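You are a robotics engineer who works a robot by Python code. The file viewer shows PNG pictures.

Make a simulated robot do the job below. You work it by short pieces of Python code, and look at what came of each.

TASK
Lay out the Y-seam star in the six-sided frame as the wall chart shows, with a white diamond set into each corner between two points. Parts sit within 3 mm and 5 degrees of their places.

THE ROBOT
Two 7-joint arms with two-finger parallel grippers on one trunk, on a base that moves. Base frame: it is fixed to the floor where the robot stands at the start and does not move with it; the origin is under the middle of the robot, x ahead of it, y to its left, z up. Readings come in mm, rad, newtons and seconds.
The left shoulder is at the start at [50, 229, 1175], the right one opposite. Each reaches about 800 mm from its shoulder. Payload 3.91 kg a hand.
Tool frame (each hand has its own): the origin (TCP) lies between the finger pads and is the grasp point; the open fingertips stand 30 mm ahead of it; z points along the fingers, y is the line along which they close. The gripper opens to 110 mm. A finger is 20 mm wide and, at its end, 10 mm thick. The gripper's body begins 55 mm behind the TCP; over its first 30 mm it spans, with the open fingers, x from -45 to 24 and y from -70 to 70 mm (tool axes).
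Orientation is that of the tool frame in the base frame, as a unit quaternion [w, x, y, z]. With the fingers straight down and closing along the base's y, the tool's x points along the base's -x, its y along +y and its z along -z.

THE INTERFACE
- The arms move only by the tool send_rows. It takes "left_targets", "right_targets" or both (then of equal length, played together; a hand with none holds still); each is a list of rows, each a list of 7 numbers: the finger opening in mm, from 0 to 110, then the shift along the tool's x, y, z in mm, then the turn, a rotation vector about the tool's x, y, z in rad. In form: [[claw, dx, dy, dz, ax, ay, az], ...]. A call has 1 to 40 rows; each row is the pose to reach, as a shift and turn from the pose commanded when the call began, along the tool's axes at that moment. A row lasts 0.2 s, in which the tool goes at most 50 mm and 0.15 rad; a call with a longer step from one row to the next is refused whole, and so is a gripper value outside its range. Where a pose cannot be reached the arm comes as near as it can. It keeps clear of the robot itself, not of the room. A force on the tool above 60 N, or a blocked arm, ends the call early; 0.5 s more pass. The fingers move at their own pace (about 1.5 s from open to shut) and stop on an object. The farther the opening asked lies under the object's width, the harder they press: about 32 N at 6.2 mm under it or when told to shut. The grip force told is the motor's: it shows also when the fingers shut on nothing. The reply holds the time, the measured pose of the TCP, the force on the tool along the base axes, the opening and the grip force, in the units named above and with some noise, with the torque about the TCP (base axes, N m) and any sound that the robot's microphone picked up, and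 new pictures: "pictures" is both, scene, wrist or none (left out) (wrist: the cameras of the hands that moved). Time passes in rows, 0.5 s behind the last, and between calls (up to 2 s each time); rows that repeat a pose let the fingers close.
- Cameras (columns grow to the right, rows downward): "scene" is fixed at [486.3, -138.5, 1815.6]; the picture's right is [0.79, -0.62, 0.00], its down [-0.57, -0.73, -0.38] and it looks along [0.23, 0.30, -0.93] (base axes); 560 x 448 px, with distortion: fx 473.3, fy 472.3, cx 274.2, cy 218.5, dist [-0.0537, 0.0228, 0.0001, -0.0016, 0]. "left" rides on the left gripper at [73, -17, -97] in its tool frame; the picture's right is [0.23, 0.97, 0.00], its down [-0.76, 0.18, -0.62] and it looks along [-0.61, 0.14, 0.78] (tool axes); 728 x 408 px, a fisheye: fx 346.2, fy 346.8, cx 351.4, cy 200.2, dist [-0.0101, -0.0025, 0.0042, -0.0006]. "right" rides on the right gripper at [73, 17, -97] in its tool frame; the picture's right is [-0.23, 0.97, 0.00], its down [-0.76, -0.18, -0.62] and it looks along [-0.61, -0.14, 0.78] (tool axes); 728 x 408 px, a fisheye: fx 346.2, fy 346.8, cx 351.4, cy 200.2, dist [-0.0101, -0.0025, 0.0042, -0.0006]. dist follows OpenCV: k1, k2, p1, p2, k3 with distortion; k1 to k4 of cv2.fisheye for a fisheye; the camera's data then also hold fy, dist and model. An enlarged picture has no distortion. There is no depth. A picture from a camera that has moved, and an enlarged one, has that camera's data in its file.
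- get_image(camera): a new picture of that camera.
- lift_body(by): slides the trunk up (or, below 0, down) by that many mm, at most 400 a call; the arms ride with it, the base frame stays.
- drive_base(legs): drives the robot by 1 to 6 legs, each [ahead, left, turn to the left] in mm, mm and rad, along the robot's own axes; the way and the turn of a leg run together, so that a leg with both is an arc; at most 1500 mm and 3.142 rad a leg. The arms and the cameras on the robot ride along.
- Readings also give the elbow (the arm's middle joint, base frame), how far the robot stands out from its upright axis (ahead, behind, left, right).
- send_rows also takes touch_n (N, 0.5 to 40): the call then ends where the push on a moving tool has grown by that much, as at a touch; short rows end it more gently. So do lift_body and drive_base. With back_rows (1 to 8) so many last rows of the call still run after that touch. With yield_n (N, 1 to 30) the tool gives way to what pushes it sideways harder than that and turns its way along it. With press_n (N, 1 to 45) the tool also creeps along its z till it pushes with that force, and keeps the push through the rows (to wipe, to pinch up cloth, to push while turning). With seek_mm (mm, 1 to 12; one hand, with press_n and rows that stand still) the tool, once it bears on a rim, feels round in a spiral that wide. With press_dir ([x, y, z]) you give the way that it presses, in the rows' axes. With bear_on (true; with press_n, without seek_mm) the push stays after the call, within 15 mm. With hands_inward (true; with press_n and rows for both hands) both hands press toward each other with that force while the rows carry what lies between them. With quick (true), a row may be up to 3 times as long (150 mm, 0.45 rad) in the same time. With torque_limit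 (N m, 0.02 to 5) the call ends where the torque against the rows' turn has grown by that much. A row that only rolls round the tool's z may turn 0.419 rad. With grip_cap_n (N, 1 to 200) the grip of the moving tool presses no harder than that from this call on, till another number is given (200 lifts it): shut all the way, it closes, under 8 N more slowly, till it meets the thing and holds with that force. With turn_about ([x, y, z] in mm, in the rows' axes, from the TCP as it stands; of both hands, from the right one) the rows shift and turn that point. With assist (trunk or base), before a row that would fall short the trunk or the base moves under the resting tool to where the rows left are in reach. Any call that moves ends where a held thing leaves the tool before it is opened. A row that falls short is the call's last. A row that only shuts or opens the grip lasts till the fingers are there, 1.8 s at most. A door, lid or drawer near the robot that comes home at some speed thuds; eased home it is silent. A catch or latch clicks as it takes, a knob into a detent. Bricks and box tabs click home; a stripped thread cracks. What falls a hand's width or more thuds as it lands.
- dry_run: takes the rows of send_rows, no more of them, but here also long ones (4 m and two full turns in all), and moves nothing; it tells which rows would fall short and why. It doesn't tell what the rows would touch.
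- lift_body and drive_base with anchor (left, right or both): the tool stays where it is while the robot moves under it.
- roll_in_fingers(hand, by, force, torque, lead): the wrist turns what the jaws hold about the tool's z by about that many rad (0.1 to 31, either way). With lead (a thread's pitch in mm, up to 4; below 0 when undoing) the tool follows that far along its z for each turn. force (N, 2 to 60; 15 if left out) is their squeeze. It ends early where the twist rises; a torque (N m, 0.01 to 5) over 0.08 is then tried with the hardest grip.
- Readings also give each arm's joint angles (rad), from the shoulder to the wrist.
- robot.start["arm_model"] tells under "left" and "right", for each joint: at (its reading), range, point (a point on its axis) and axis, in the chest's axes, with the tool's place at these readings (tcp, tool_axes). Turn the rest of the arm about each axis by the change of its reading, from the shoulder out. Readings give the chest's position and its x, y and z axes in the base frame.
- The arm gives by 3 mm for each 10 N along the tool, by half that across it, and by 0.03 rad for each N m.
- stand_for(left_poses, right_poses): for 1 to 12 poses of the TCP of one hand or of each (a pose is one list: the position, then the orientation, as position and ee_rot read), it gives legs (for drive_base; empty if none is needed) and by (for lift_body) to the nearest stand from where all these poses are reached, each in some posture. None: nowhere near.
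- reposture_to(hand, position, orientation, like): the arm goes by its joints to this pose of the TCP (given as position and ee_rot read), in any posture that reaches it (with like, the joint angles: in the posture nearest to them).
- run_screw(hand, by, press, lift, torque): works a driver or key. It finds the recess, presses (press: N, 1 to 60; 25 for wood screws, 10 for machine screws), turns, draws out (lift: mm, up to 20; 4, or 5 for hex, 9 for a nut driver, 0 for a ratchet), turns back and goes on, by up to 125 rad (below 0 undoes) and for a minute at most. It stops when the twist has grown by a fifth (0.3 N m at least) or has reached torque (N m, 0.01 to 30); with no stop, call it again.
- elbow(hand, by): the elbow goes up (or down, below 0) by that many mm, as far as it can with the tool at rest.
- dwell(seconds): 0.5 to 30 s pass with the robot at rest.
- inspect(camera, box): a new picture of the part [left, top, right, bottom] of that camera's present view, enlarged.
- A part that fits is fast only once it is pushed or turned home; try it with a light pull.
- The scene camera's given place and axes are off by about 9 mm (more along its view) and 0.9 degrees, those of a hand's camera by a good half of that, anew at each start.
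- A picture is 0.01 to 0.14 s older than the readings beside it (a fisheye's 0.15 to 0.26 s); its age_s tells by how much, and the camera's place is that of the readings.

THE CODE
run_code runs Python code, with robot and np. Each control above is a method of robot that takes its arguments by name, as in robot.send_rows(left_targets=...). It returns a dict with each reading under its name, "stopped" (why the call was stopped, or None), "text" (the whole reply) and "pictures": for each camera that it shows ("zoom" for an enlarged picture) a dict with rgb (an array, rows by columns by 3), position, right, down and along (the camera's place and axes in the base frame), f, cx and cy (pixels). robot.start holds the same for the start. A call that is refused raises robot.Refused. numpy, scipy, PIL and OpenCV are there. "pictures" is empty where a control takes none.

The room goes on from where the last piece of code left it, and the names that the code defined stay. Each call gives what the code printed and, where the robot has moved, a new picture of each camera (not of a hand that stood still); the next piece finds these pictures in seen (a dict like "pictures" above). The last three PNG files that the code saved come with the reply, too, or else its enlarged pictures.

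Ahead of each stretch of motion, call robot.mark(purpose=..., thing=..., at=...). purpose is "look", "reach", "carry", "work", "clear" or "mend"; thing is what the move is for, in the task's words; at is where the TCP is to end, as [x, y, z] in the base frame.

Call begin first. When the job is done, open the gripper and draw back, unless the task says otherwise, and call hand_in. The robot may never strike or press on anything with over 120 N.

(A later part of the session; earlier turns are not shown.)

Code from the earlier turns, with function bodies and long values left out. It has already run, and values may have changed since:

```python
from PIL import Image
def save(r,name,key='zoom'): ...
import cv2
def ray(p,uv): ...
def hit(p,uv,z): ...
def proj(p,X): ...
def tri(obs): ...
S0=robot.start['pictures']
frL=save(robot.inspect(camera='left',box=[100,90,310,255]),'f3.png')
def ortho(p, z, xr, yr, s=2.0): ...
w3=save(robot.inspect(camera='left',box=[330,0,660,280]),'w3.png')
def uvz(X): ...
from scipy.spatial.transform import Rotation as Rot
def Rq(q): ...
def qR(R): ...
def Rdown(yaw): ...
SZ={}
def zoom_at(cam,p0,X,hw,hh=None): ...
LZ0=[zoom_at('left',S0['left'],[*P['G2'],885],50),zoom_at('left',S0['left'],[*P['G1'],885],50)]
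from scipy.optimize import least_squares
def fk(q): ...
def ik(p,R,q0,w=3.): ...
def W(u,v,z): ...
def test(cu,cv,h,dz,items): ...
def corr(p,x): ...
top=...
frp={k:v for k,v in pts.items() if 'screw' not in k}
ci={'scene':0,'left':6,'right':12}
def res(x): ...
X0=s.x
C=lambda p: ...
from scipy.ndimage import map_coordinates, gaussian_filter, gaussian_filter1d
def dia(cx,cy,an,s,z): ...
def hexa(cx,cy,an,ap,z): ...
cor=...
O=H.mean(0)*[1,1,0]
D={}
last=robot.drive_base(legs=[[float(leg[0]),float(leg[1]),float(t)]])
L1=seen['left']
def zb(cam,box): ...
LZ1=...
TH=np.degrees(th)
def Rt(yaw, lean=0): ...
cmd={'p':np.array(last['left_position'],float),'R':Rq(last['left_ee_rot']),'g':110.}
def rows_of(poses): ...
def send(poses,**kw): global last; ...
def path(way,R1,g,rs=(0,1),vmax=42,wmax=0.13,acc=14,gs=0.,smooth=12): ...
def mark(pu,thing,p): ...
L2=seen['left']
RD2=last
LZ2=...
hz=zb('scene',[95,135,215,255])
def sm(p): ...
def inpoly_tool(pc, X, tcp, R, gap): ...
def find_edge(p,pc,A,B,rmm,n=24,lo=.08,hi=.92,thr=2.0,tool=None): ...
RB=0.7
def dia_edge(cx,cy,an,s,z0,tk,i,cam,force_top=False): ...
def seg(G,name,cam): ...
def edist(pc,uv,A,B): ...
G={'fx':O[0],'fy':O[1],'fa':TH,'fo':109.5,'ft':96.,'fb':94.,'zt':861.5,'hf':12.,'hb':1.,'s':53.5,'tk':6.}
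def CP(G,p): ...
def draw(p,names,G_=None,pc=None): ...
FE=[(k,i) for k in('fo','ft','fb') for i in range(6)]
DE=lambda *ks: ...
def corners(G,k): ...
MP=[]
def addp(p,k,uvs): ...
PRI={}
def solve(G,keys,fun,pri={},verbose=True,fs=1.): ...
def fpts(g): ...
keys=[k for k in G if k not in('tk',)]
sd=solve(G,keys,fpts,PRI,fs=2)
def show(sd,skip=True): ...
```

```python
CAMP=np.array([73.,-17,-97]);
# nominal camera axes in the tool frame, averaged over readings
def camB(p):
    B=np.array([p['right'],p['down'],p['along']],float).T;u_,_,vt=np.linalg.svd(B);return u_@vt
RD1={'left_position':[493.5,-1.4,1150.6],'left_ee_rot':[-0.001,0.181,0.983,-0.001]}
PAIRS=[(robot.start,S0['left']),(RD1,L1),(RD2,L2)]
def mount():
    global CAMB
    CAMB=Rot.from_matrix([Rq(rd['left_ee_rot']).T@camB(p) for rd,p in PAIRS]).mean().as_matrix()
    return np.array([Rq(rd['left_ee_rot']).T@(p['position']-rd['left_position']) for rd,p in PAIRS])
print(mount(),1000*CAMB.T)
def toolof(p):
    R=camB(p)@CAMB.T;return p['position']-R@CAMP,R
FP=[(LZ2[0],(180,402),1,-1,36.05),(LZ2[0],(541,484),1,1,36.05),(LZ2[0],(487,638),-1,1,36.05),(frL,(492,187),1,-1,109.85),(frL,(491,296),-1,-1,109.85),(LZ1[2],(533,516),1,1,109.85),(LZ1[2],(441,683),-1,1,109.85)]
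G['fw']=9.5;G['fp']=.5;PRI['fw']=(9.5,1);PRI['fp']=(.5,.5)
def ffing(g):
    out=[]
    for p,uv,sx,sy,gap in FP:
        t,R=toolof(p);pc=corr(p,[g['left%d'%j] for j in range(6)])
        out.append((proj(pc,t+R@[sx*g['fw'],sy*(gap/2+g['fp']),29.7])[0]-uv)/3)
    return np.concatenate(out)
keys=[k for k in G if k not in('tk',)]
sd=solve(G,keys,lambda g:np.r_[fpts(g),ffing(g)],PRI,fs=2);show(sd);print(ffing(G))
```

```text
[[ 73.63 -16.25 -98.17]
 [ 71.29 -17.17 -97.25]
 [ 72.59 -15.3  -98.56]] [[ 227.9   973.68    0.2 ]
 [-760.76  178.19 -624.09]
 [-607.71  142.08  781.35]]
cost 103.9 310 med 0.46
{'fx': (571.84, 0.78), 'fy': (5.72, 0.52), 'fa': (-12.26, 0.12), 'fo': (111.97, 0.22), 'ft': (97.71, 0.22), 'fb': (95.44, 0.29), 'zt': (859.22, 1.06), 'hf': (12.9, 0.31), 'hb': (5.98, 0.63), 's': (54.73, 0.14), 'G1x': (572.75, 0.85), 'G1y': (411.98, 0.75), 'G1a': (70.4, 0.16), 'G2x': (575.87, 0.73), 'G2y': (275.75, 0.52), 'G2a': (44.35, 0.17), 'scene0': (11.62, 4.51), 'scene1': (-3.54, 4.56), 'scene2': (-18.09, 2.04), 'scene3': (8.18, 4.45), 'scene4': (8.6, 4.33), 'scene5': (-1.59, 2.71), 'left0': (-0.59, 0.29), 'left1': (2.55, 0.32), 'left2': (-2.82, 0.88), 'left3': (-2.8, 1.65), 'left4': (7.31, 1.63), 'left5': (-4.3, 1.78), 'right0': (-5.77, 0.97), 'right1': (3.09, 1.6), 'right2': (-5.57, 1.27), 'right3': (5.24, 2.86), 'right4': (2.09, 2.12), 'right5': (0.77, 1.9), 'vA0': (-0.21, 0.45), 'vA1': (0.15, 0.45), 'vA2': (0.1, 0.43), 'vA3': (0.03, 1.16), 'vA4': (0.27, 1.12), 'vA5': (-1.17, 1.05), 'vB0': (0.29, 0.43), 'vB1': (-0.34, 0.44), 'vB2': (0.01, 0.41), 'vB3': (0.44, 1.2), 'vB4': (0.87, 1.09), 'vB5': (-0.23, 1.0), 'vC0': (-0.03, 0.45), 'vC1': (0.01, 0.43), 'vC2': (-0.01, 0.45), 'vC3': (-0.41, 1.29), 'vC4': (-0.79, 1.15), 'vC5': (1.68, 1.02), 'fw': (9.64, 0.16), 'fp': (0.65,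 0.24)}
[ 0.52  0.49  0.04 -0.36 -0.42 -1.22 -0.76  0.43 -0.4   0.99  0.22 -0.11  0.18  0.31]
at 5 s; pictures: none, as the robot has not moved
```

```python
G['hc']=8.;G['hb']=2.;G['fb']=95.8
def seg(G,name,cam):
    k,i=name
    if k in('fo','ft','fb','fc'):
        Hx=hexa(G['fx'],G['fy'],G['fa'],G['fb' if k=='fc' else k],G['zt']+G[{'fb':'hb','fc':'hc'}.get(k,'hf')]);return Hx[i],Hx[(i+1)%6]
    return dia_edge(G[k+'x'],G[k+'y'],G[k+'a'],G['s'],G['zt']+G.get(k+'z',0),G['tk'],i,cam)
def frame_names(G,pc,inner=True):
    out=[]
    for i in range(6):
        an=np.radians(G['fa']+60+60*i);d=(pc['position'][:2]-[G['fx'],G['fy']])@[np.cos(an),np.sin(an)];h=pc['position'][2]-G['zt']-G['hf']
        if d<G['fo']-2 or (d-G['fo'])/h>.25: out.append(('fo',i))
        if not inner: continue
        if (G['fb']-d)/h>.1: out.append(('fb',i))
        elif 0.01<(d-G['fb'])/h<.25: out.append(('fc',i))
        elif (d-G['fb'])/h>.7: out.append(('ft',i))
    return out
def gather(p,names,rmm,G_=None,pc=None):
    G_=G_ or G;pc=pc or CP(G_,p);out=[]
    tool=(*toolof(p),p['gap']) if p['cam']=='left' else None
    for nm in names:
        A,B=seg(G_,nm,pc['position']);uv=find_edge(p,pc,A,B,rmm,n=30 if nm[0][0]=='f' else 16,tool=tool)
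        if len(uv)>=3: out.append((p,nm,uv))
    return out
def fedge(g,EO):
    out=[];cc={}
    for p,nm,uv in EO:
        if id(p) not in cc: cc[id(p)]=CP(g,p)
        pc=cc[id(p)];A,B=seg(g,nm,pc['position']);sg=0.12+0.7*np.linalg.norm((A+B)/2-pc['position'])/pc['f']
        out.append(edist(pc,uv,A,B)/p.setdefault('_sg',{}).setdefault(nm,sg))
    return np.concatenate(out)
for p in (frL,*LZ0,*LZ1): p['gap']=110
for p in LZ2: p['gap']=36
def allobs(rmm):
    EO=[]
    for k in D: EO+=gather(SZ[k],DE(k),rmm)
    for i in range(6): p=SZ['F%d'%i];EO+=gather(p,frame_names(G,CP(G,p)),rmm)
    for p in LZ0: EO+=gather(p,DE('G1','G2'),rmm)
    for p in LZ1+LZ2: EO+=gather(p,frame_names(G,CP(G,p))+DE(*D),rmm)
    return EO
keys=[k for k in G if not k.startswith('right')]
import time
for rmm in (1.6,1.0):
    t0=time.time();EO0=allobs(rmm)
    sd=solve(G,keys,lambda g:np.r_[fedge(g,EO0),ffing(g)],PRI,fs=1);show(sd);print(time.time()-t0)
Image.fromarray(np.vstack([np.hstack([draw(LZ1[1],FE+DE(*D)),draw(LZ2[0],DE('G2'))]),np.hstack([draw(LZ2[2],FE+DE(*D)),draw(LZ2[1],DE('G1'))])])).save('z1.png')
print(tri([(CP(G,LZ2[0]),(351,388)),(CP(G,LZ0[0]),(347,403)),(CP(G,LZ1[5]),(165,342))]))
print(hit(CP(G,LZ2[0]),[(298,370),(403,378)],876))
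```

```text
cost 413.0 2986 med 0.19
{'fx': (572.02, 0.74), 'fy': (5.45, 0.48), 'fa': (-12.1, 0.11), 'fo': (111.9, 0.21), 'ft': (97.58, 0.22), 'fb': (95.61, 0.18), 'zt': (859.65, 1.06), 'hf': (13.81, 0.13), 'hb': (4.82, 0.16), 's': (53.73, 0.11), 'tk': (7.79, 0.1), 'G1x': (571.81, 0.84), 'G1y': (409.91, 0.64), 'G1a': (70.81, 0.14), 'G2x': (574.98, 0.72), 'G2y': (274.55, 0.47), 'G2a': (44.18, 0.13), 'scene0': (6.0, 1.39), 'scene1': (-1.02, 1.32), 'scene2': (-17.18, 1.56), 'scene3': (10.79, 1.25), 'scene4': (14.12, 1.34), 'scene5': (-6.26, 1.89), 'left0': (-0.35, 0.25), 'left1': (2.51, 0.27), 'left2': (-3.08, 0.92), 'left3': (-3.69, 1.16), 'left4': (5.84, 1.35), 'left5': (-5.44, 1.64), 'vA0': (-0.13, 0.45), 'vA1': (0.07, 0.45), 'vA2': (0.26, 0.44), 'vA3': (0.41, 1.11), 'vA4': (0.06, 1.12), 'vA5': (0.54, 0.97), 'vB0': (0.24, 0.41), 'vB1': (-0.27, 0.42), 'vB2': (0.04, 0.41), 'vB3': (-0.25, 1.06), 'vB4': (2.62, 0.99), 'vB5': (-1.57, 0.9), 'vC0': (-0.14, 0.44), 'vC1': (0.1, 0.4), 'vC2': (-0.27, 0.44), 'vC3': (-0.21, 1.16), 'vC4': (-2.51, 1.0), 'vC5': (1.1, 0.91), 'fw': (9.61, 0.17), 'fp': (0.69, 0.26), 'hc': (-0.24, 0.52)}
13.228619813919067
cost 145.0 2994 med 0.15
{'fx': (572.36, 0.74), 'fy': (5.37, 0.48), 'fa': (-12.1, 0.11), 'fo': (112.03, 0.21), 'ft': (97.66, 0.22), 'fb': (95.75, 0.18), 'zt': (859.43, 1.06), 'hf': (13.67, 0.13), 'hb': (4.65, 0.16), 's': (53.8, 0.11), 'tk': (7.82, 0.1), 'G1x': (572.07, 0.84), 'G1y': (410.23, 0.64), 'G1a': (70.86, 0.14), 'G2x': (575.25, 0.72), 'G2y': (274.74, 0.47), 'G2a': (44.17, 0.13), 'scene0': (6.59, 1.38), 'scene1': (-0.71, 1.31), 'scene2': (-17.85, 1.56), 'scene3': (11.37, 1.24), 'scene4': (13.86, 1.33), 'scene5': (-6.4, 1.87), 'left0': (-0.42, 0.25), 'left1': (2.42, 0.27), 'left2': (-3.06, 0.92), 'left3': (-4.28, 1.14), 'left4': (6.27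, 1.35), 'left5': (-5.3, 1.63), 'vA0': (-0.14, 0.45), 'vA1': (0.02, 0.45), 'vA2': (0.25, 0.44), 'vA3': (0.59, 1.1), 'vA4': (-0.02, 1.11), 'vA5': (0.44, 0.96), 'vB0': (0.14, 0.41), 'vB1': (-0.25, 0.42), 'vB2': (-0.0, 0.4), 'vB3': (-0.21, 1.06), 'vB4': (2.5, 0.98), 'vB5': (-1.63, 0.89), 'vC0': (-0.02, 0.44), 'vC1': (0.14, 0.4), 'vC2': (-0.21, 0.43), 'vC3': (-0.47, 1.15), 'vC4': (-2.27, 0.99), 'vC5': (1.28, 0.9), 'fw': (9.61, 0.17), 'fp': (0.68, 0.26), 'hc': (-1.03, 0.49)}
7.462328910827637
(array([575.48, 274.95, 877.81]), [0.04308831509627387, 0.1552731037284753, 0.13460690095002445])
[[573.45 268.   876.  ]
 [575.26 281.82 876.  ]]
at 5 s; pictures: z1.png
```

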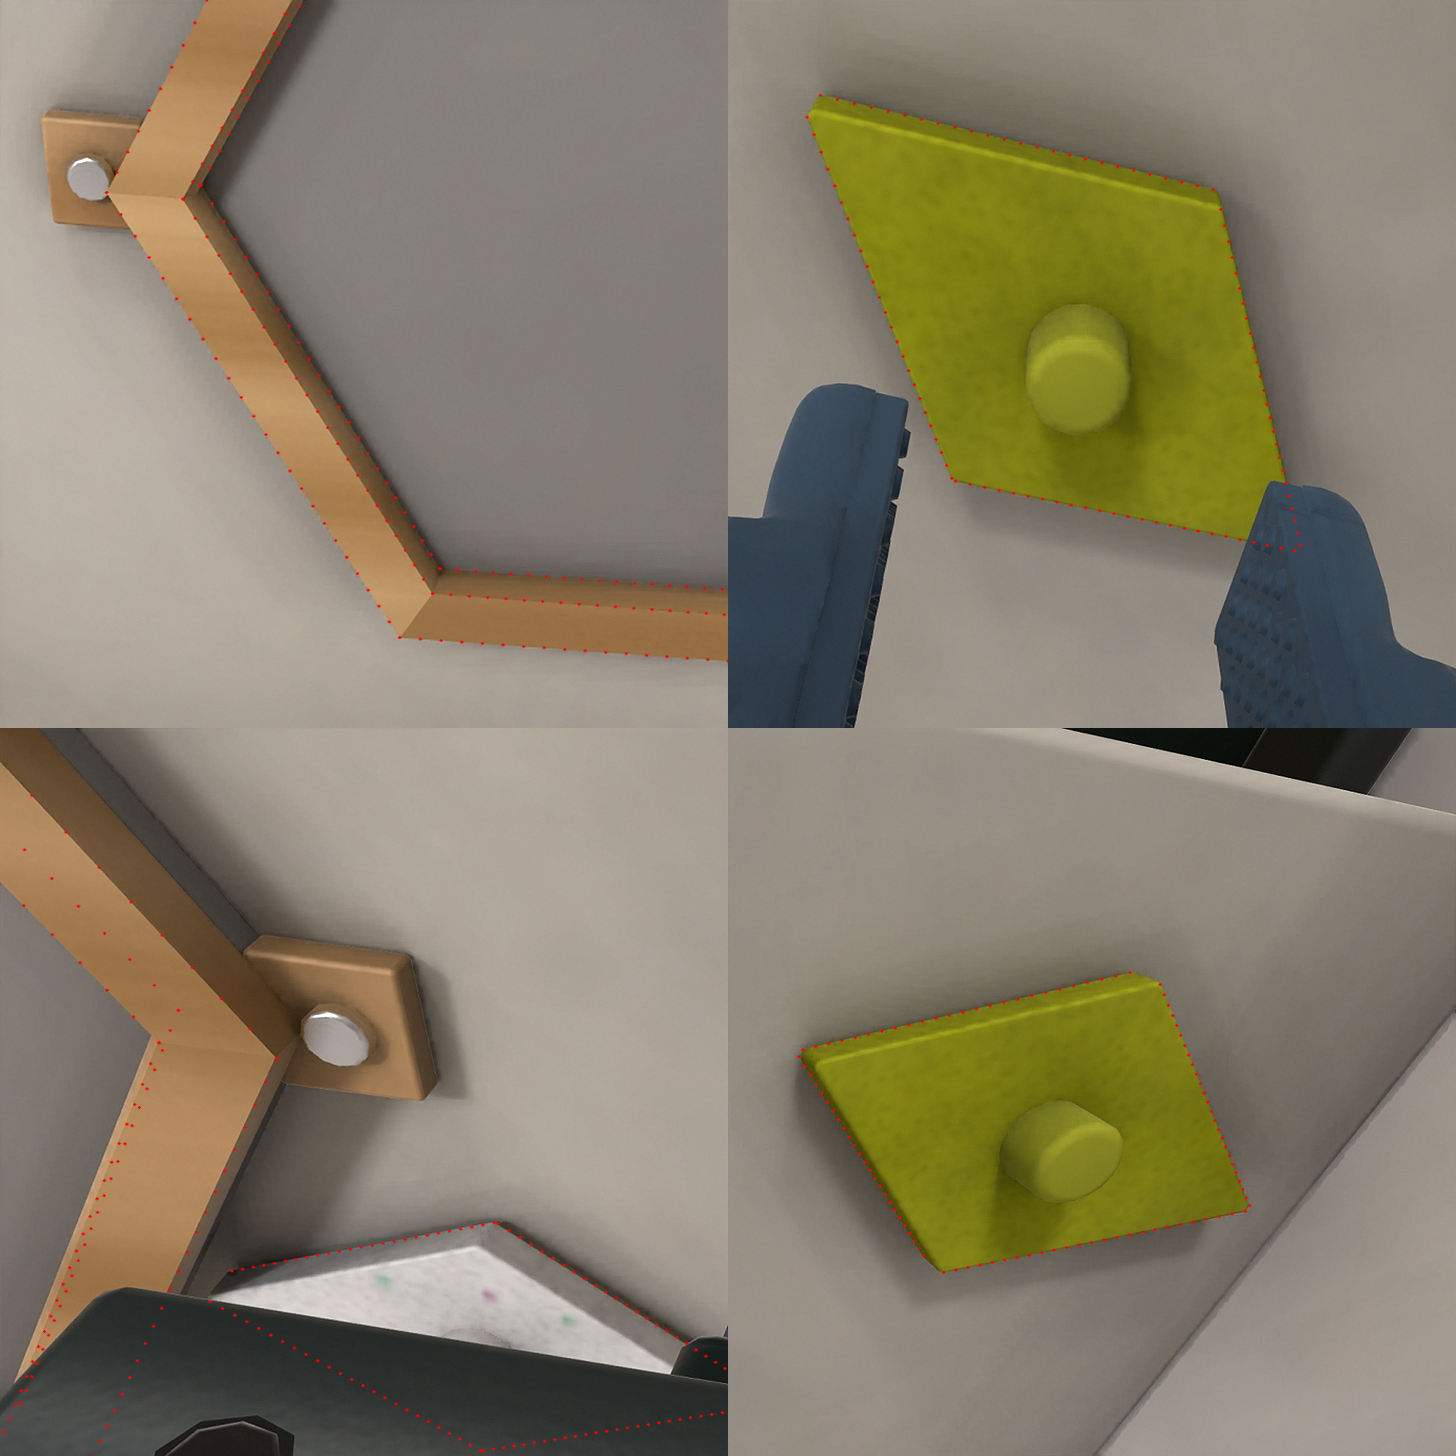

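```python
G['hc']=11.6
def frame_names(G,pc,inner=True):
    out=[]
    for i in range(6):
        an=np.radians(G['fa']+60+60*i);d=(pc['position'][:2]-[G['fx'],G['fy']])@[np.cos(an),np.sin(an)];h=pc['position'][2]-G['zt']-G['hf']
        if d<G['fo']-2 or (d-G['fo'])/h>.25: out.append(('fo',i))
        if not inner: continue
        if (G['fb']-d)/h>.1: out.append(('fb',i))
        elif 0.05<(d-G['fb'])/h<.6 and h<250: out.append(('fc',i))
    return out
t_,R_=toolof(L2);print(t_-cmd['p'],np.degrees(Rot.from_matrix(R_@cmd['R'].T).as_rotvec()))
tip=t_+R_@[0,0,26];want=np.array([G['G2x'],G['G2y'],G['zt']+G['tk']+2.2+4])
tg=cmd['p']+want-tip
ps=path([tg+[0,0,22],tg],cmd['R'],30,acc=8,smooth=6)
ps+=[(tg,cmd['R'],30),(tg,cmd['R'],8)]
mark('reach','green diamond',tg);send(ps);
```

```text
[1.27 1.06 1.85] [-0.    0.11  0.16]
t 7.2 stop None | tcp [-46.42 258.69 898.3 ] err [ 1.87 -1.29  0.7 ] [ 0.1  -0.13  0.28] F [0.0, 0.6, 2.9] gap 12.9 19.5 | elbow [-312.89  376.83 1157.4 ] q [1.784, 1.791, -2.061, 2.094, 1.386, -1.353, 0.417] chest [145.2, -54.0, 1176.8]
at 7 s; pictures: scene, left
```

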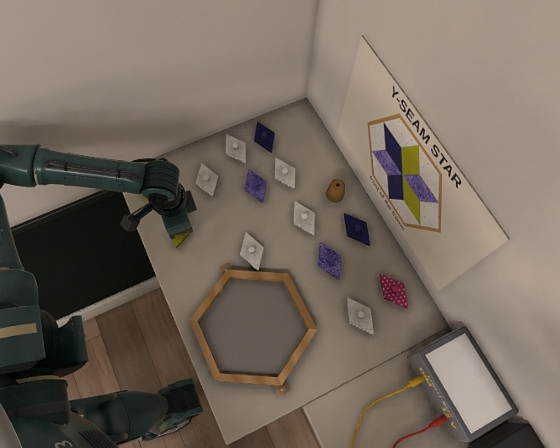

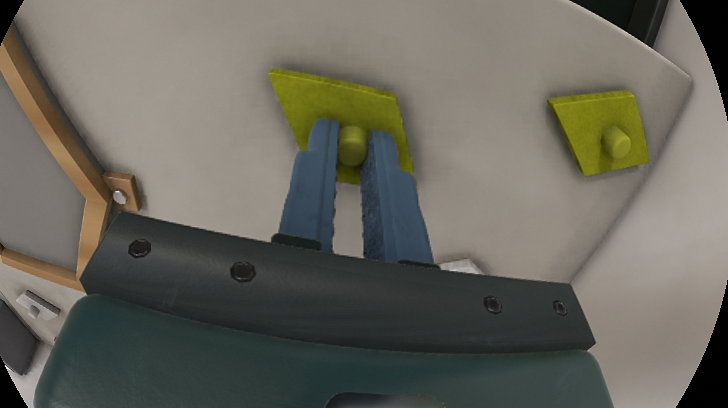

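```python
L3=seen['left'];L3['cam']='left';PAIRS.append((last,L3))
LZ3=[zb('left',[260,50,430,220]),zb('left',[535,70,660,195]),zb('left',[40,120,170,250])]
for p in (L3,*LZ3): p['view']='vD';p['gap']=13
for j in range(6): G['vD%d'%j]=0.;PRI['vD%d'%j]=(0,.5 if j<3 else 1.5)
t_,R_=toolof(L3);print(t_,t_-cmd['p'],np.degrees(Rot.from_matrix(R_@cmd['R'].T).as_rotvec()))
G['Hx'],G['Hy'],G['Ha'],G['Hz']=G['G2x'],G['G2y'],G['G2a'],0.
for rmm in (2.5,1.2,.8):
    EO=gather(LZ3[0],DE('H'),rmm)+gather(LZ3[1],DE('G1'),rmm)+gather(LZ3[2],frame_names(G,CP(G,LZ3[2])),rmm)
    sd=solve(G,['vD%d'%j for j in range(6)]+['Hx','Hy','Ha','Hz'],lambda g:fedge(g,EO),PRI);show(sd)
Image.fromarray(np.hstack([draw(LZ3[0],DE('H')),draw(LZ3[2],FE)])).save('z1.png')
```

```text
[575.3  273.27 899.97] [ 1.27 -0.42  2.37] [-0.    0.02  0.15]
cost 6.4 115 med 0.09
{'vD0': (-0.25, 0.24), 'vD1': (-0.2, 0.21), 'vD2': (1.5, 0.16), 'vD3': (-0.19, 1.33), 'vD4': (-0.33, 1.01), 'vD5': (0.05, 0.95), 'Hx': (574.1, 0.23), 'Hy': (273.61, 0.16), 'Ha': (43.77, 0.22), 'Hz': (0.94, 0.42)}
cost 6.5 115 med 0.07
{'vD0': (-0.24, 0.24), 'vD1': (-0.2, 0.21), 'vD2': (1.51, 0.16), 'vD3': (-0.2, 1.33), 'vD4': (-0.31, 1.01), 'vD5': (-0.02, 0.95), 'Hx': (574.1, 0.22), 'Hy': (273.61, 0.16), 'Ha': (43.77, 0.21), 'Hz': (0.94, 0.4)}
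cost 6.5 116 med 0.07
{'vD0': (-0.24, 0.24), 'vD1': (-0.2, 0.21), 'vD2': (1.51, 0.16), 'vD3': (-0.2, 1.33), 'vD4': (-0.3, 1.01), 'vD5': (-0.02, 0.94), 'Hx': (574.1, 0.22), 'Hy': (273.61, 0.16), 'Ha': (43.77, 0.21), 'Hz': (0.94, 0.4)}
at 7 s; pictures: z1.png
```

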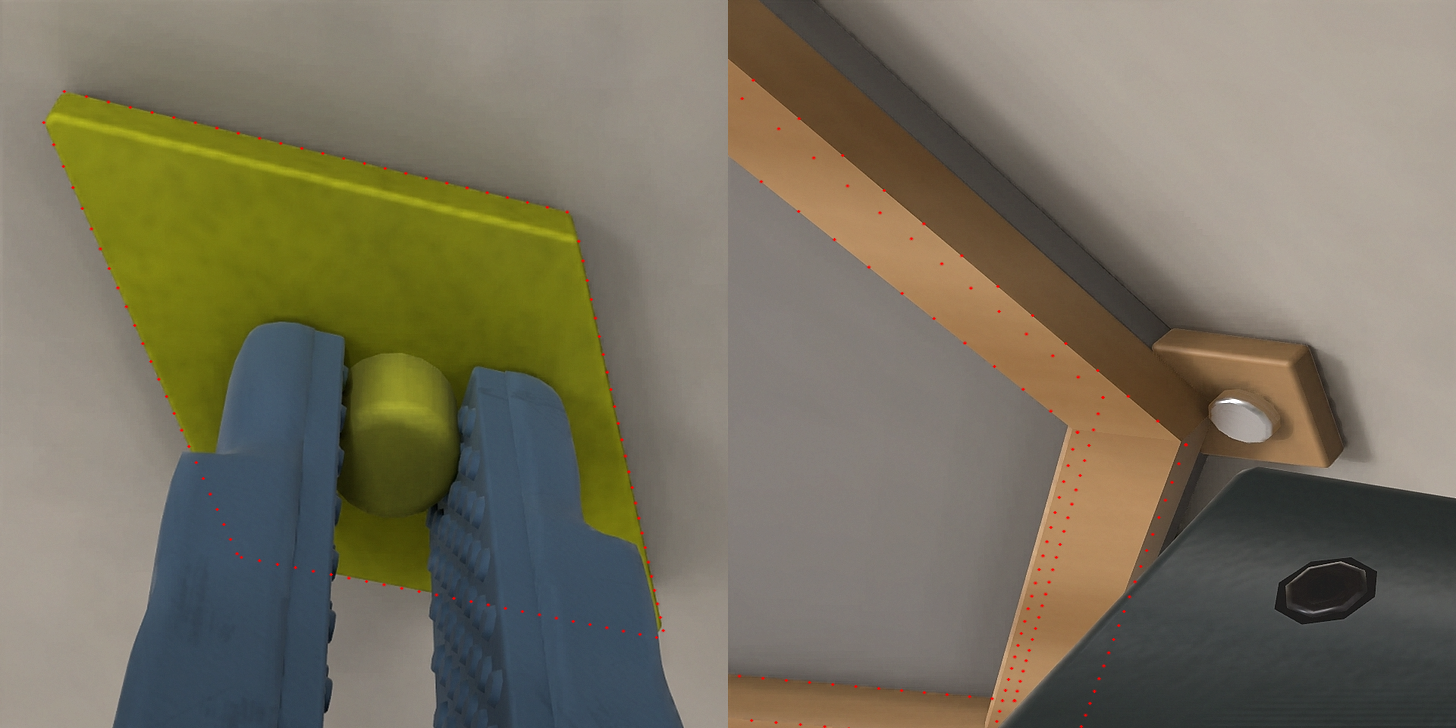

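```python
def inpoly_tool(pc,X,tcp,R,gap):
    o=R.T@(pc['position']-tcp);Xt=(X-tcp)@R;d=Xt-o;hid=np.zeros(len(X),bool);h=gap/2
    for lo,hi in (([-11.5,h-1,-60],[11.5,h+11.5,31]),([-11.5,-h-11.5,-60],[11.5,-h+1,31]),([-12,h-1,-60],[12,h+15,8]),([-12,-h-15,-60],[12,-h+1,8]),([-45,-72,-120],[24,72,-53])):
        t1=(np.array(lo)-o)/d;t2=(np.array(hi)-o)/d
        a_=np.minimum(t1,t2).max(1);b_=np.maximum(t1,t2).min(1);hid|=(a_<b_)&(b_>0)&(a_<1)
    return hid
def slot(phi):
    star=phi%60==0;cell=(G['fb']-.5)/.8660254/2;r=cell*.8660254-.15 if star else cell*1.5
    an=np.radians(G['fa']+phi);return np.array([G['fx']+r*np.cos(an),G['fy']+r*np.sin(an)]),G['fa']+phi+(0 if star else 90)
def w180(x): return (x+90)%180-90
def acttool(p): return toolof(corr(p,[G[p['view']+str(j)] for j in range(6)]))
def Rz(d): return Rot.from_euler('z',d,degrees=True).as_matrix()
def place_pose(p,phi,zb_,turn=None):
    t_,R_=acttool(p);xy,an=slot(phi);da=w180(an-G['Ha'])
    if turn is not None: da=turn+w180(da-turn)
    off=np.array([G['Hx'],G['Hy'],G['zt']+G['Hz']])-t_
    return np.r_[xy,G['zt']+zb_]-Rz(da)@off-(t_-cmd['p']),Rz(da)@cmd['R'],da
tg,R1,da=place_pose(L3,-120,18);print(tg,da)
ps=path([cmd['p']+[0,0,48],tg+[0,0,30],tg],R1,6,rs=(.1,.9))
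print(len(ps),robot.dry_run(left_targets=rows_of(ps))['text'])
mark('carry','green diamond',tg-[0,0,13.5]);send(ps);
```

```text
[540.5  -29.63 914.66] 4.127160531360602
12 every row is in reach
t 10.0 stop None | tcp [-14.46 -46.32 915.4 ] err [ 0.6  -2.67  0.74] [-0.13 -0.1  -0.37] F [0.1, 0.3, -1.1] gap 12.2 31.7 | elbow [ -58.09  237.88 1193.1 ] q [1.696, 0.799, -1.951, 2.154, 1.478, -1.279, 1.497] chest [145.0, -53.0, 1172.3]
at 10 s; pictures: scene, left
```

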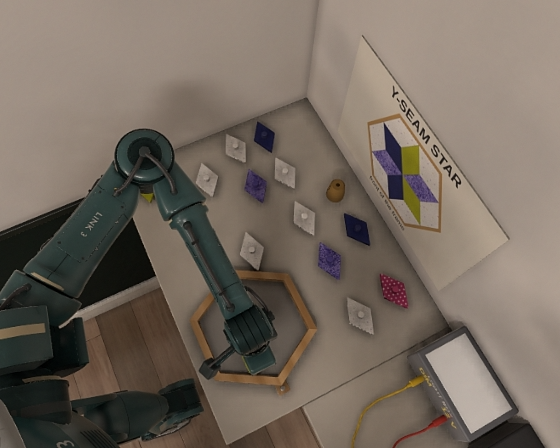

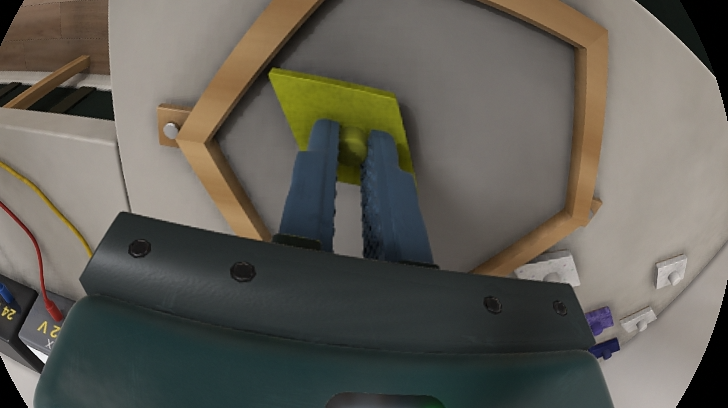

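```python
NV=[0]
def view(boxes):
    NV[0]+=1;v='v%d_'%NV[0]
    for j in range(6): G[v+str(j)]=0.;PRI[v+str(j)]=(0,.7 if j<3 else 2)
    Z=[zb('left',bx) for bx in boxes]
    for p in Z: p['view']=v;p['gap']=last['left_finger_gap']
    PAIRS.append((last,Z[0]))
    t_,R_=toolof(Z[0]);print('cam-tool minus cmd',t_-cmd['p'],np.degrees(Rot.from_matrix(R_@cmd['R'].T).as_rotvec()),'drift',Z[-1]['position']-Z[0]['position'])
    return v,Z
print(toolof(seen['left'])[0]-cmd['p'])
v4,LZ4=view([[260,50,430,220],[160,0,340,150],[160,110,300,250],[470,0,620,130],[470,140,620,290]])
def carryH(pold,pnew):
    t0,R0_=acttool(pold);t1,R1_=acttool(pnew)
    X=t1+R1_@R0_.T@(np.array([G['Hx'],G['Hy'],G['zt']+G['Hz']])-t0)
    G['Hx'],G['Hy'],G['Hz']=X[0],X[1],X[2]-G['zt'];G['Ha']+=np.degrees(Rot.from_matrix(R1_@R0_.T).as_rotvec()[2])
for k in 'xya': G['H3'+k]=G['H'+k]
carryH(L3,LZ4[0])
for rmm in (3,1.5,.8):
    EO=gather(LZ4[0],DE('H'),rmm)
    for p in LZ4[1:]: EO+=gather(p,frame_names(G,CP(G,p)),rmm)
    sd=solve(G,[v4+str(j) for j in range(6)]+['Hx','Hy','Ha','Hz'],lambda g:fedge(g,EO),PRI);show(sd)
def fn(p): return frame_names(G,CP(G,p))
Image.fromarray(np.vstack([np.hstack([draw(LZ4[0],DE('H')),draw(LZ4[1],fn(LZ4[1]))]),np.hstack([draw(LZ4[2],fn(LZ4[2])),draw(LZ4[4],fn(LZ4[4]))])])).save('z1.png')
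print(slot(-120))
```

```text
[ 1.9  -1.05  2.81]
cam-tool minus cmd [ 1.9  -1.05  2.81] [ 0.01 -0.21 -0.35] drift [0. 0. 0.]
cost 42.7 237 med 0.07
{'v1_0': (-0.42, 0.23), 'v1_1': (-0.52, 0.2), 'v1_2': (1.0, 0.08), 'v1_3': (-0.18, 0.97), 'v1_4': (1.53, 1.0), 'v1_5': (-2.52, 0.64), 'Hx': (540.87, 0.13), 'Hy': (-30.42, 0.1), 'Ha': (47.52, 0.19), 'Hz': (18.4, 0.34)}
cost 42.1 242 med 0.07
{'v1_0': (-0.44, 0.22), 'v1_1': (-0.52, 0.2), 'v1_2': (1.0, 0.08), 'v1_3': (-0.22, 0.95), 'v1_4': (1.6, 0.96), 'v1_5': (-2.53, 0.64), 'Hx': (540.87, 0.13), 'Hy': (-30.42, 0.1), 'Ha': (47.52, 0.18), 'Hz': (18.4, 0.34)}
cost 4.8 230 med 0.07
{'v1_0': (-0.45, 0.22), 'v1_1': (-0.6, 0.19), 'v1_2': (1.04, 0.07), 'v1_3': (-0.34, 0.94), 'v1_4': (1.77, 0.94), 'v1_5': (-2.3, 0.62), 'Hx': (540.85, 0.13), 'Hy': (-30.4, 0.1), 'Ha': (47.51, 0.18), 'Hz': (18.33, 0.34)}
(array([540.53, -29.86]), np.float64(-132.09811383652826))
at 10 s; pictures: z1.png
```

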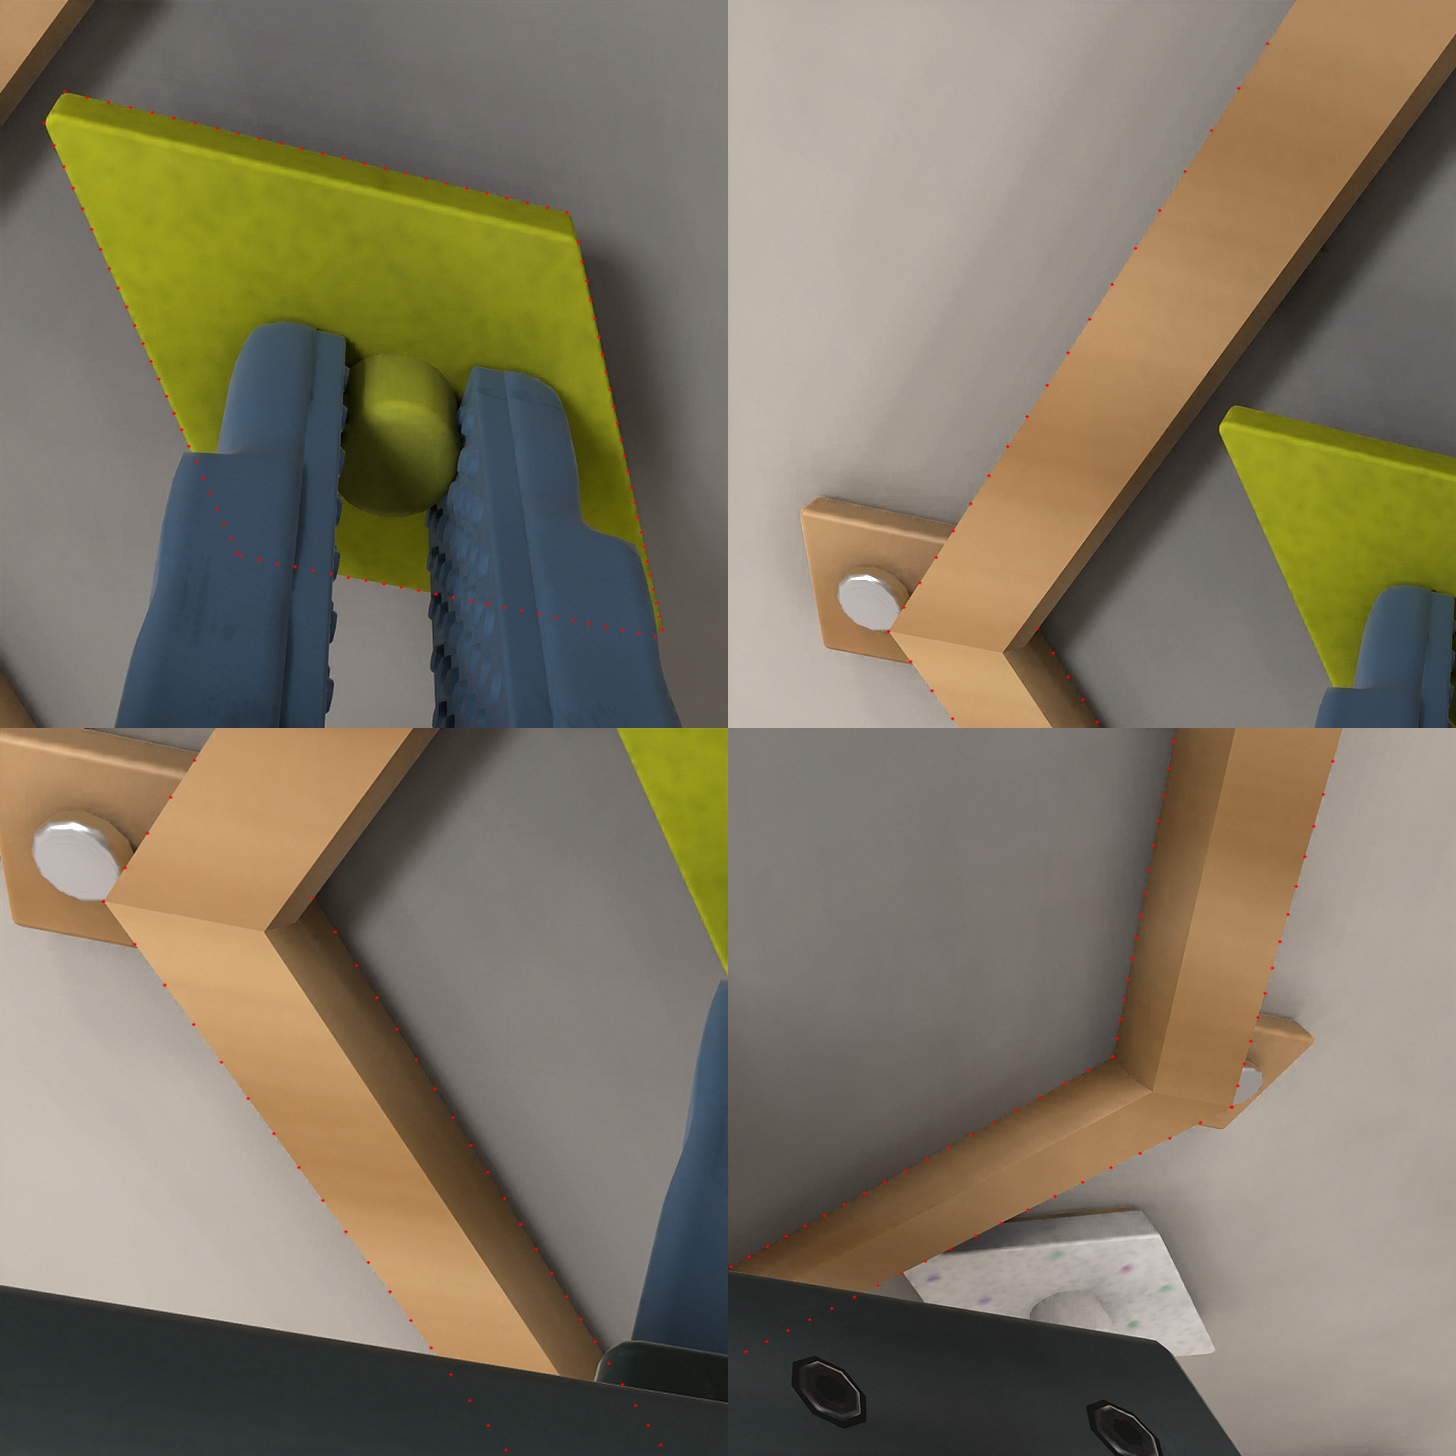

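```python
print(mount())
EO3=gather(LZ3[0],DE('H3'),1)+gather(LZ3[1],DE('G1'),1)+gather(LZ3[2],fn(LZ3[2]),1)
EO4=gather(LZ4[0],DE('H'),.8)
for p in LZ4[1:]: EO4+=gather(p,fn(p)+[('ft',i) for i in range(6)]+DE('W5'),.7)
EO0=allobs(1.0)
keys=[k for k in G if not k.startswith('right')]
PRI['hc']=(11,2)
sd=solve(G,keys,lambda g:np.r_[fedge(g,EO0+EO3+EO4),ffing(g)],PRI,fs=1);show(sd)
print(slot(-120))
for p,nm,uv in EO3+EO4:
    if nm[0][0]=='H': pc=CP(G,p);print(nm,edist(pc,uv,*seg(G,nm,pc['position'])))
```

```text
[[ 73.63 -16.25 -98.17]
 [ 71.29 -17.17 -97.25]
 [ 72.59 -15.3  -98.56]
 [ 73.66 -15.93 -98.86]
 [ 72.2  -15.43 -98.93]]
cost 154.0 3455 med 0.12
{'fx': (572.13, 0.63), 'fy': (5.65, 0.37), 'fa': (-12.0, 0.09), 'fo': (111.94, 0.16), 'ft': (97.69, 0.14), 'fb': (95.77, 0.14), 'zt': (860.55, 0.92), 'hf': (13.54, 0.1), 'hb': (4.36, 0.12), 's': (53.75, 0.08), 'tk': (7.72, 0.09), 'G1x': (571.0, 0.7), 'G1y': (409.85, 0.48), 'G1a': (70.94, 0.11), 'G2x': (574.53, 0.61), 'G2y': (274.7, 0.37), 'G2a': (44.29, 0.11), 'scene0': (5.96, 1.25), 'scene1': (-2.04, 1.22), 'scene2': (-17.4, 1.38), 'scene3': (10.4, 1.15), 'scene4': (13.62, 1.18), 'scene5': (-8.44, 1.51), 'left0': (-0.59, 0.23), 'left1': (2.5, 0.25), 'left2': (-3.15, 0.91), 'left3': (-4.33, 0.94), 'left4': (7.63, 1.16), 'left5': (-7.6, 1.35), 'vA0': (-0.24, 0.43), 'vA1': (0.11, 0.43), 'vA2': (0.41, 0.42), 'vA3': (0.46, 1.02), 'vA4': (-0.61, 1.02), 'vA5': (0.76, 0.86), 'vB0': (0.67, 0.34), 'vB1': (-0.19, 0.36), 'vB2': (-0.63, 0.36), 'vB3': (-0.65, 0.93), 'vB4': (1.56, 0.85), 'vB5': (-1.16, 0.76), 'vC0': (-0.11, 0.34), 'vC1': (0.2, 0.33), 'vC2': (-0.83, 0.3), 'vC3': (0.38, 1.04), 'vC4': (-1.95, 0.85), 'vC5': (1.05, 0.77), 'fw': (9.59, 0.17), 'fp': (0.7, 0.27), 'hc': (10.86, 0.32), 'vD0': (-0.32, 0.35), 'vD1': (-0.2, 0.33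), 'vD2': (0.81, 0.34), 'vD3': (-0.13, 1.36), 'vD4': (0.2, 1.14), 'vD5': (-0.29, 1.09), 'Hx': (540.68, 0.65), 'Hy': (-30.2, 0.4), 'Ha': (47.62, 0.2), 'Hz': (18.3, 0.36), 'v1_0': (-0.24, 0.38), 'v1_1': (-0.15, 0.38), 'v1_2': (0.44, 0.34), 'v1_3': (-0.06, 1.09), 'v1_4': (1.86, 0.99), 'v1_5': (-1.33, 0.83), 'H3x': (573.74, 0.62), 'H3y': (273.57, 0.37), 'H3a': (44.22, 0.18)}
(array([540.36, -29.63]), np.float64(-132.00469757714978))
('H3', 0) [-0.03 -0.03 -0.04 -0.05 -0.04 -0.11 -0.12 -0.12 -0.11 -0.13]
('H3', 1) [ 0.09  0.07  0.06  0.05  0.04  0.03  0.02  0.01 -0.   -0.01 -0.03 -0.05 -0.06 -0.07 -0.08 -0.09]
('H3', 2) [ 0.   -0.02 -0.04 -0.04 -0.06 -0.07 -0.09 -0.09 -0.1  -0.13 -0.13]
('H', 0) [-0.03 -0.01 -0.03  0.01  0.01  0.    0.03  0.01 -0.01  0.  ]
('H', 1) [-0.01 -0.   -0.    0.   -0.01  0.   -0.   -0.    0.   -0.    0.    0.    0.    0.    0.    0.  ]
('H', 2) [ 0.02  0.01  0.02  0.01  0.01 -0.    0.   -0.01 -0.01 -0.02 -0.02]
at 10 s; pictures: none, as the robot has not moved
```

```python
def gather(p,names,rmm,G_=None,pc=None,mask=None):
    G_=G_ or G;pc=pc or CP(G_,p);out=[]
    tool=(*acttool(p),p['gap']) if p['cam']=='left' else None
    for nm in names:
        A,B=seg(G_,nm,pc['position']);uv=find_edge(p,pc,A,B,rmm,n=30 if nm[0][0] in 'fH' else 16,tool=tool)
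        if mask is not None and len(uv): uv=uv[~mask(pc,uv,nm)]
        if len(uv)>=2: out.append((p,nm,uv))
    return out
PLACED={}
def hull(pc,k,grow=1.0):
    z=G['zt']+G.get(k+'z',0);X=np.vstack([dia(G[k+'x'],G[k+'y'],G[k+'a'],G['s']+2.3*grow,zz) for zz in(z,z+G['tk'])])
    t=np.linspace(0,6.28,10);K=np.vstack([np.stack([G[k+'x']+8*np.cos(t),G[k+'y']+8*np.sin(t),np.full(10,zz)],1) for zz in (z+7,z+19)])
    out=[]
    for Y in (X,K):
        if ((Y-pc['position'])@pc['along']).min()>5: out.append(cv2.convexHull(proj(pc,Y).astype(np.float32)))
    return out
def mask_by(ks):
    def m(pc,uv,nm):
        hid=np.zeros(len(uv),bool)
        for k in ks:
            if k==nm[0]: continue
            for h in hull(pc,k,.6): hid|=np.array([cv2.pointPolygonTest(h,(float(a_),float(b_)),False)>=0 for a_,b_ in uv])
        return hid
    return m
HB=[255,45,455,225]
BOX=[HB,[160,0,340,150],[130,110,300,250],[470,0,620,130],[430,140,620,290],[320,0,500,100],[30,20,170,200]]
def look_held(prev,phi,pic=True):
    v,Z=view(BOX);carryH(prev,Z[0])
    for rmm in (3,1.4,.7):
        EO=gather(Z[0],DE('H'),min(rmm,1.0))
        for p in Z: EO+=gather(p,[n for n in fn(p) if n[0]=='fo' or rmm<1],rmm,mask=mask_by(['H',*PLACED]))
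        sd=solve(G,[v+str(j) for j in range(6)]+['Hx','Hy','Ha','Hz'],lambda g:fedge(g,EO),PRI,verbose=rmm<1)
    xy,an=slot(phi)
    print('view',np.array([G[v+str(j)] for j in range(6)]),'OFF',np.array([G['Hx']-xy[0],G['Hy']-xy[1],w180(G['Ha']-an)]),'above floor',round(G['Hz']-G['hb'],2),'sd',np.array([sd['H'+k] for k in 'xyaz']))
    print({nm[1]:(len(uv),round(float(np.median(edist(CP(G,p),uv,*seg(G,nm,CP(G,p)['position'])))),2)) for p,nm,uv in EO if nm[0]=='H'})
    Z[0]['EO']=EO
    if pic:
        ims=[]
        for p in Z:
            im=draw(p,fn(p)+DE('H'))
            for q,nm,uv in EO:
                if q is p:
                    for u_ in uv: cv2.circle(im,(int(u_[0]*16),int(u_[1]*16)),40,(0,255,255),1,cv2.LINE_AA,4)
            ims.append(im)
        sm_=[cv2.resize(i,(364,364),interpolation=cv2.INTER_AREA) for i in ims[1:5]]
        Image.fromarray(np.hstack([ims[0],np.vstack(sm_[:2]),np.vstack(sm_[2:])])).save('z1.png')
    return Z
def lower(p,phi,thing,extra=.3):
    tg,R1,da=place_pose(p,phi,G['hb']-extra);p0=cmd['p'].copy();dz=p0[2]-tg[2]
    ps=[(np.r_[tg[:2],p0[2]-dz*f],R1,6) for f in (.1,.28,.5,.72,.9,1)]
    mark('carry',thing,tg);send(ps,touch_n=5)
lower(LZ4[0],-120,'green diamond')
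Z=look_held(LZ4[0],-120)
```

```text
t 11.7 stop stopped in row 6 (left hand): the force on the tool changed by as much as was asked; the commanded pose now lies on the row's line, as far along as the tool got | tcp [-14.11 -44.19 905.  ] err [ 1.72 -1.24  4.57] [-0.04 -0.34 -0.06] F [0.3, 0.0, 0.5] gap 12.2 32.0 | elbow [ -54.06  240.51 1186.9 ] q [1.67, 0.798, -1.962, 2.145, 1.449, -1.265, 1.506] chest [145.0, -52.9, 1172.2]
cam-tool minus cmd [ 0.21  1.71 -0.01] [ 0.08  0.12 -0.1 ] drift [0. 0. 0.]
cost 4.0 254 med 0.06
view [-0.99  1.1   0.51 -0.4   0.16 -0.98] OFF [1.13 0.51 0.15] above floor 2.04 sd [0.1  0.09 0.13 0.21]
{0: (18, -0.01), 1: (30, 0.0), 2: (21, -0.01), 3: (4, 0.03)}
at 12 s; pictures: scene, left, z1.png
```

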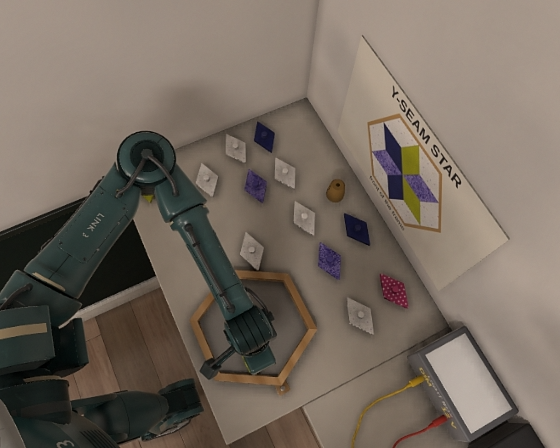

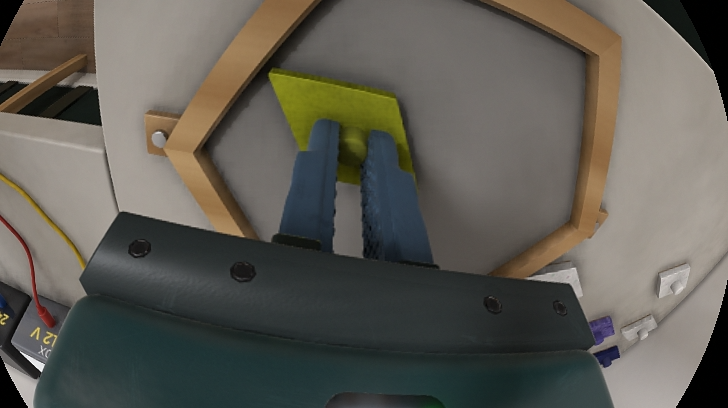

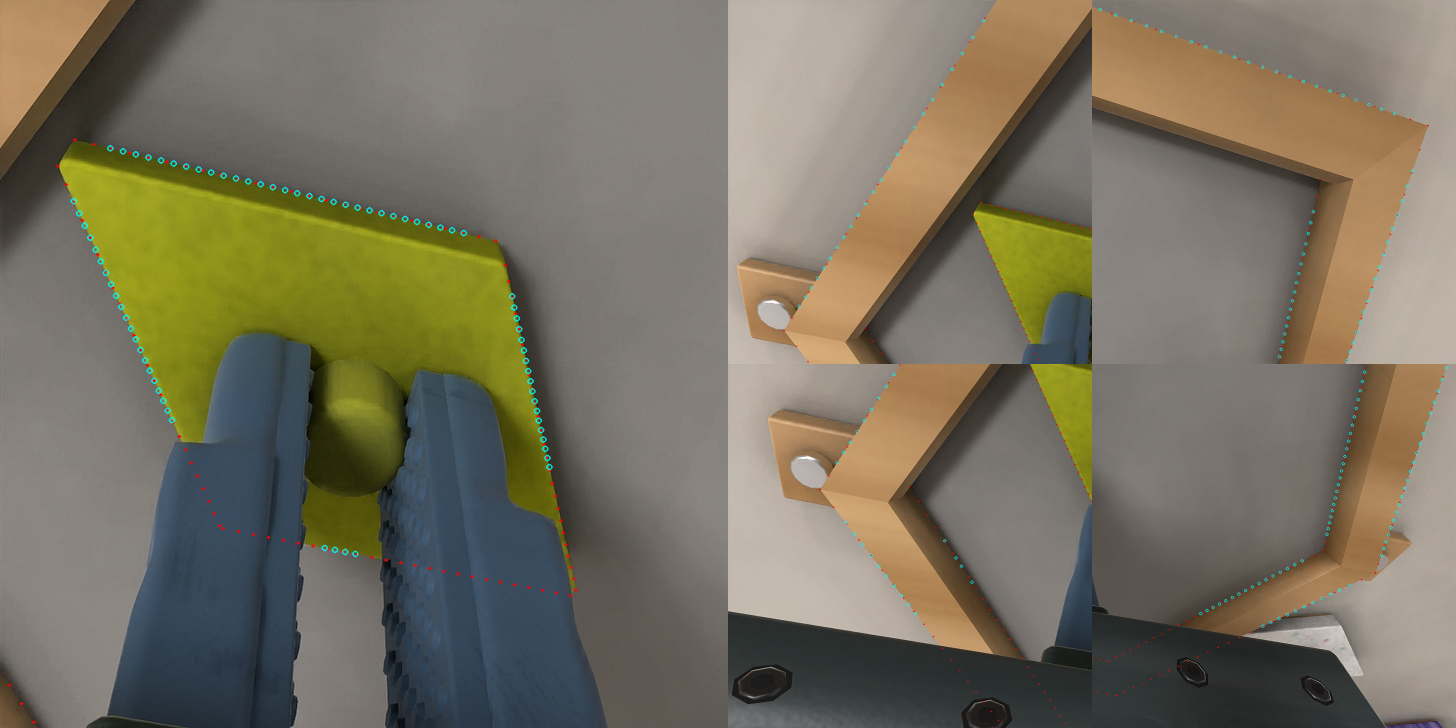

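```python
def nudge(p,phi,thing,extra=.2,gain=1.):
    tg,R1,da=place_pose(p,phi,G['hb']-extra);p0=cmd['p'].copy();tg[:2]=p0[:2]+gain*(tg[:2]-p0[:2])
    print('step',tg-p0,da)
    mark('carry',thing,tg);send([(np.r_[tg[:2],(p0[2]*.6+tg[2]*.4)],R1,6),(tg,R1,6)])
nudge(Z[0],-120,'green diamond')
Z=look_held(Z[0],-120,pic=False)
```

```text
step [-1.13 -0.52 -2.24] -0.15177088492248458
t 12.4 stop None | tcp [-17.54 -44.44 905.1 ] err [-2.27  1.02  2.34] [-0.   -0.    0.15] F [0.1, 0.7, 5.2] gap 12.2 31.5 | elbow [ -54.67  240.48 1188.  ] q [1.669, 0.796, -1.962, 2.152, 1.445, -1.265, 1.517] chest [144.8, -52.9, 1172.4]
cam-tool minus cmd [-0.69  1.19  2.11] [0.08 0.14 0.1 ] drift [0. 0. 0.]
cost 2.0 254 med 0.05
view [-0.43  0.72  0.12 -0.76  0.42 -0.91] OFF [-1.42  0.07  0.2 ] above floor 2.01 sd [0.1  0.08 0.13 0.21]
{0: (18, -0.01), 1: (30, 0.0), 2: (21, -0.0), 3: (4, 0.02)}
at 12 s; pictures: scene, 094_zoom.png, 095_zoom.png, 096_zoom.png
```

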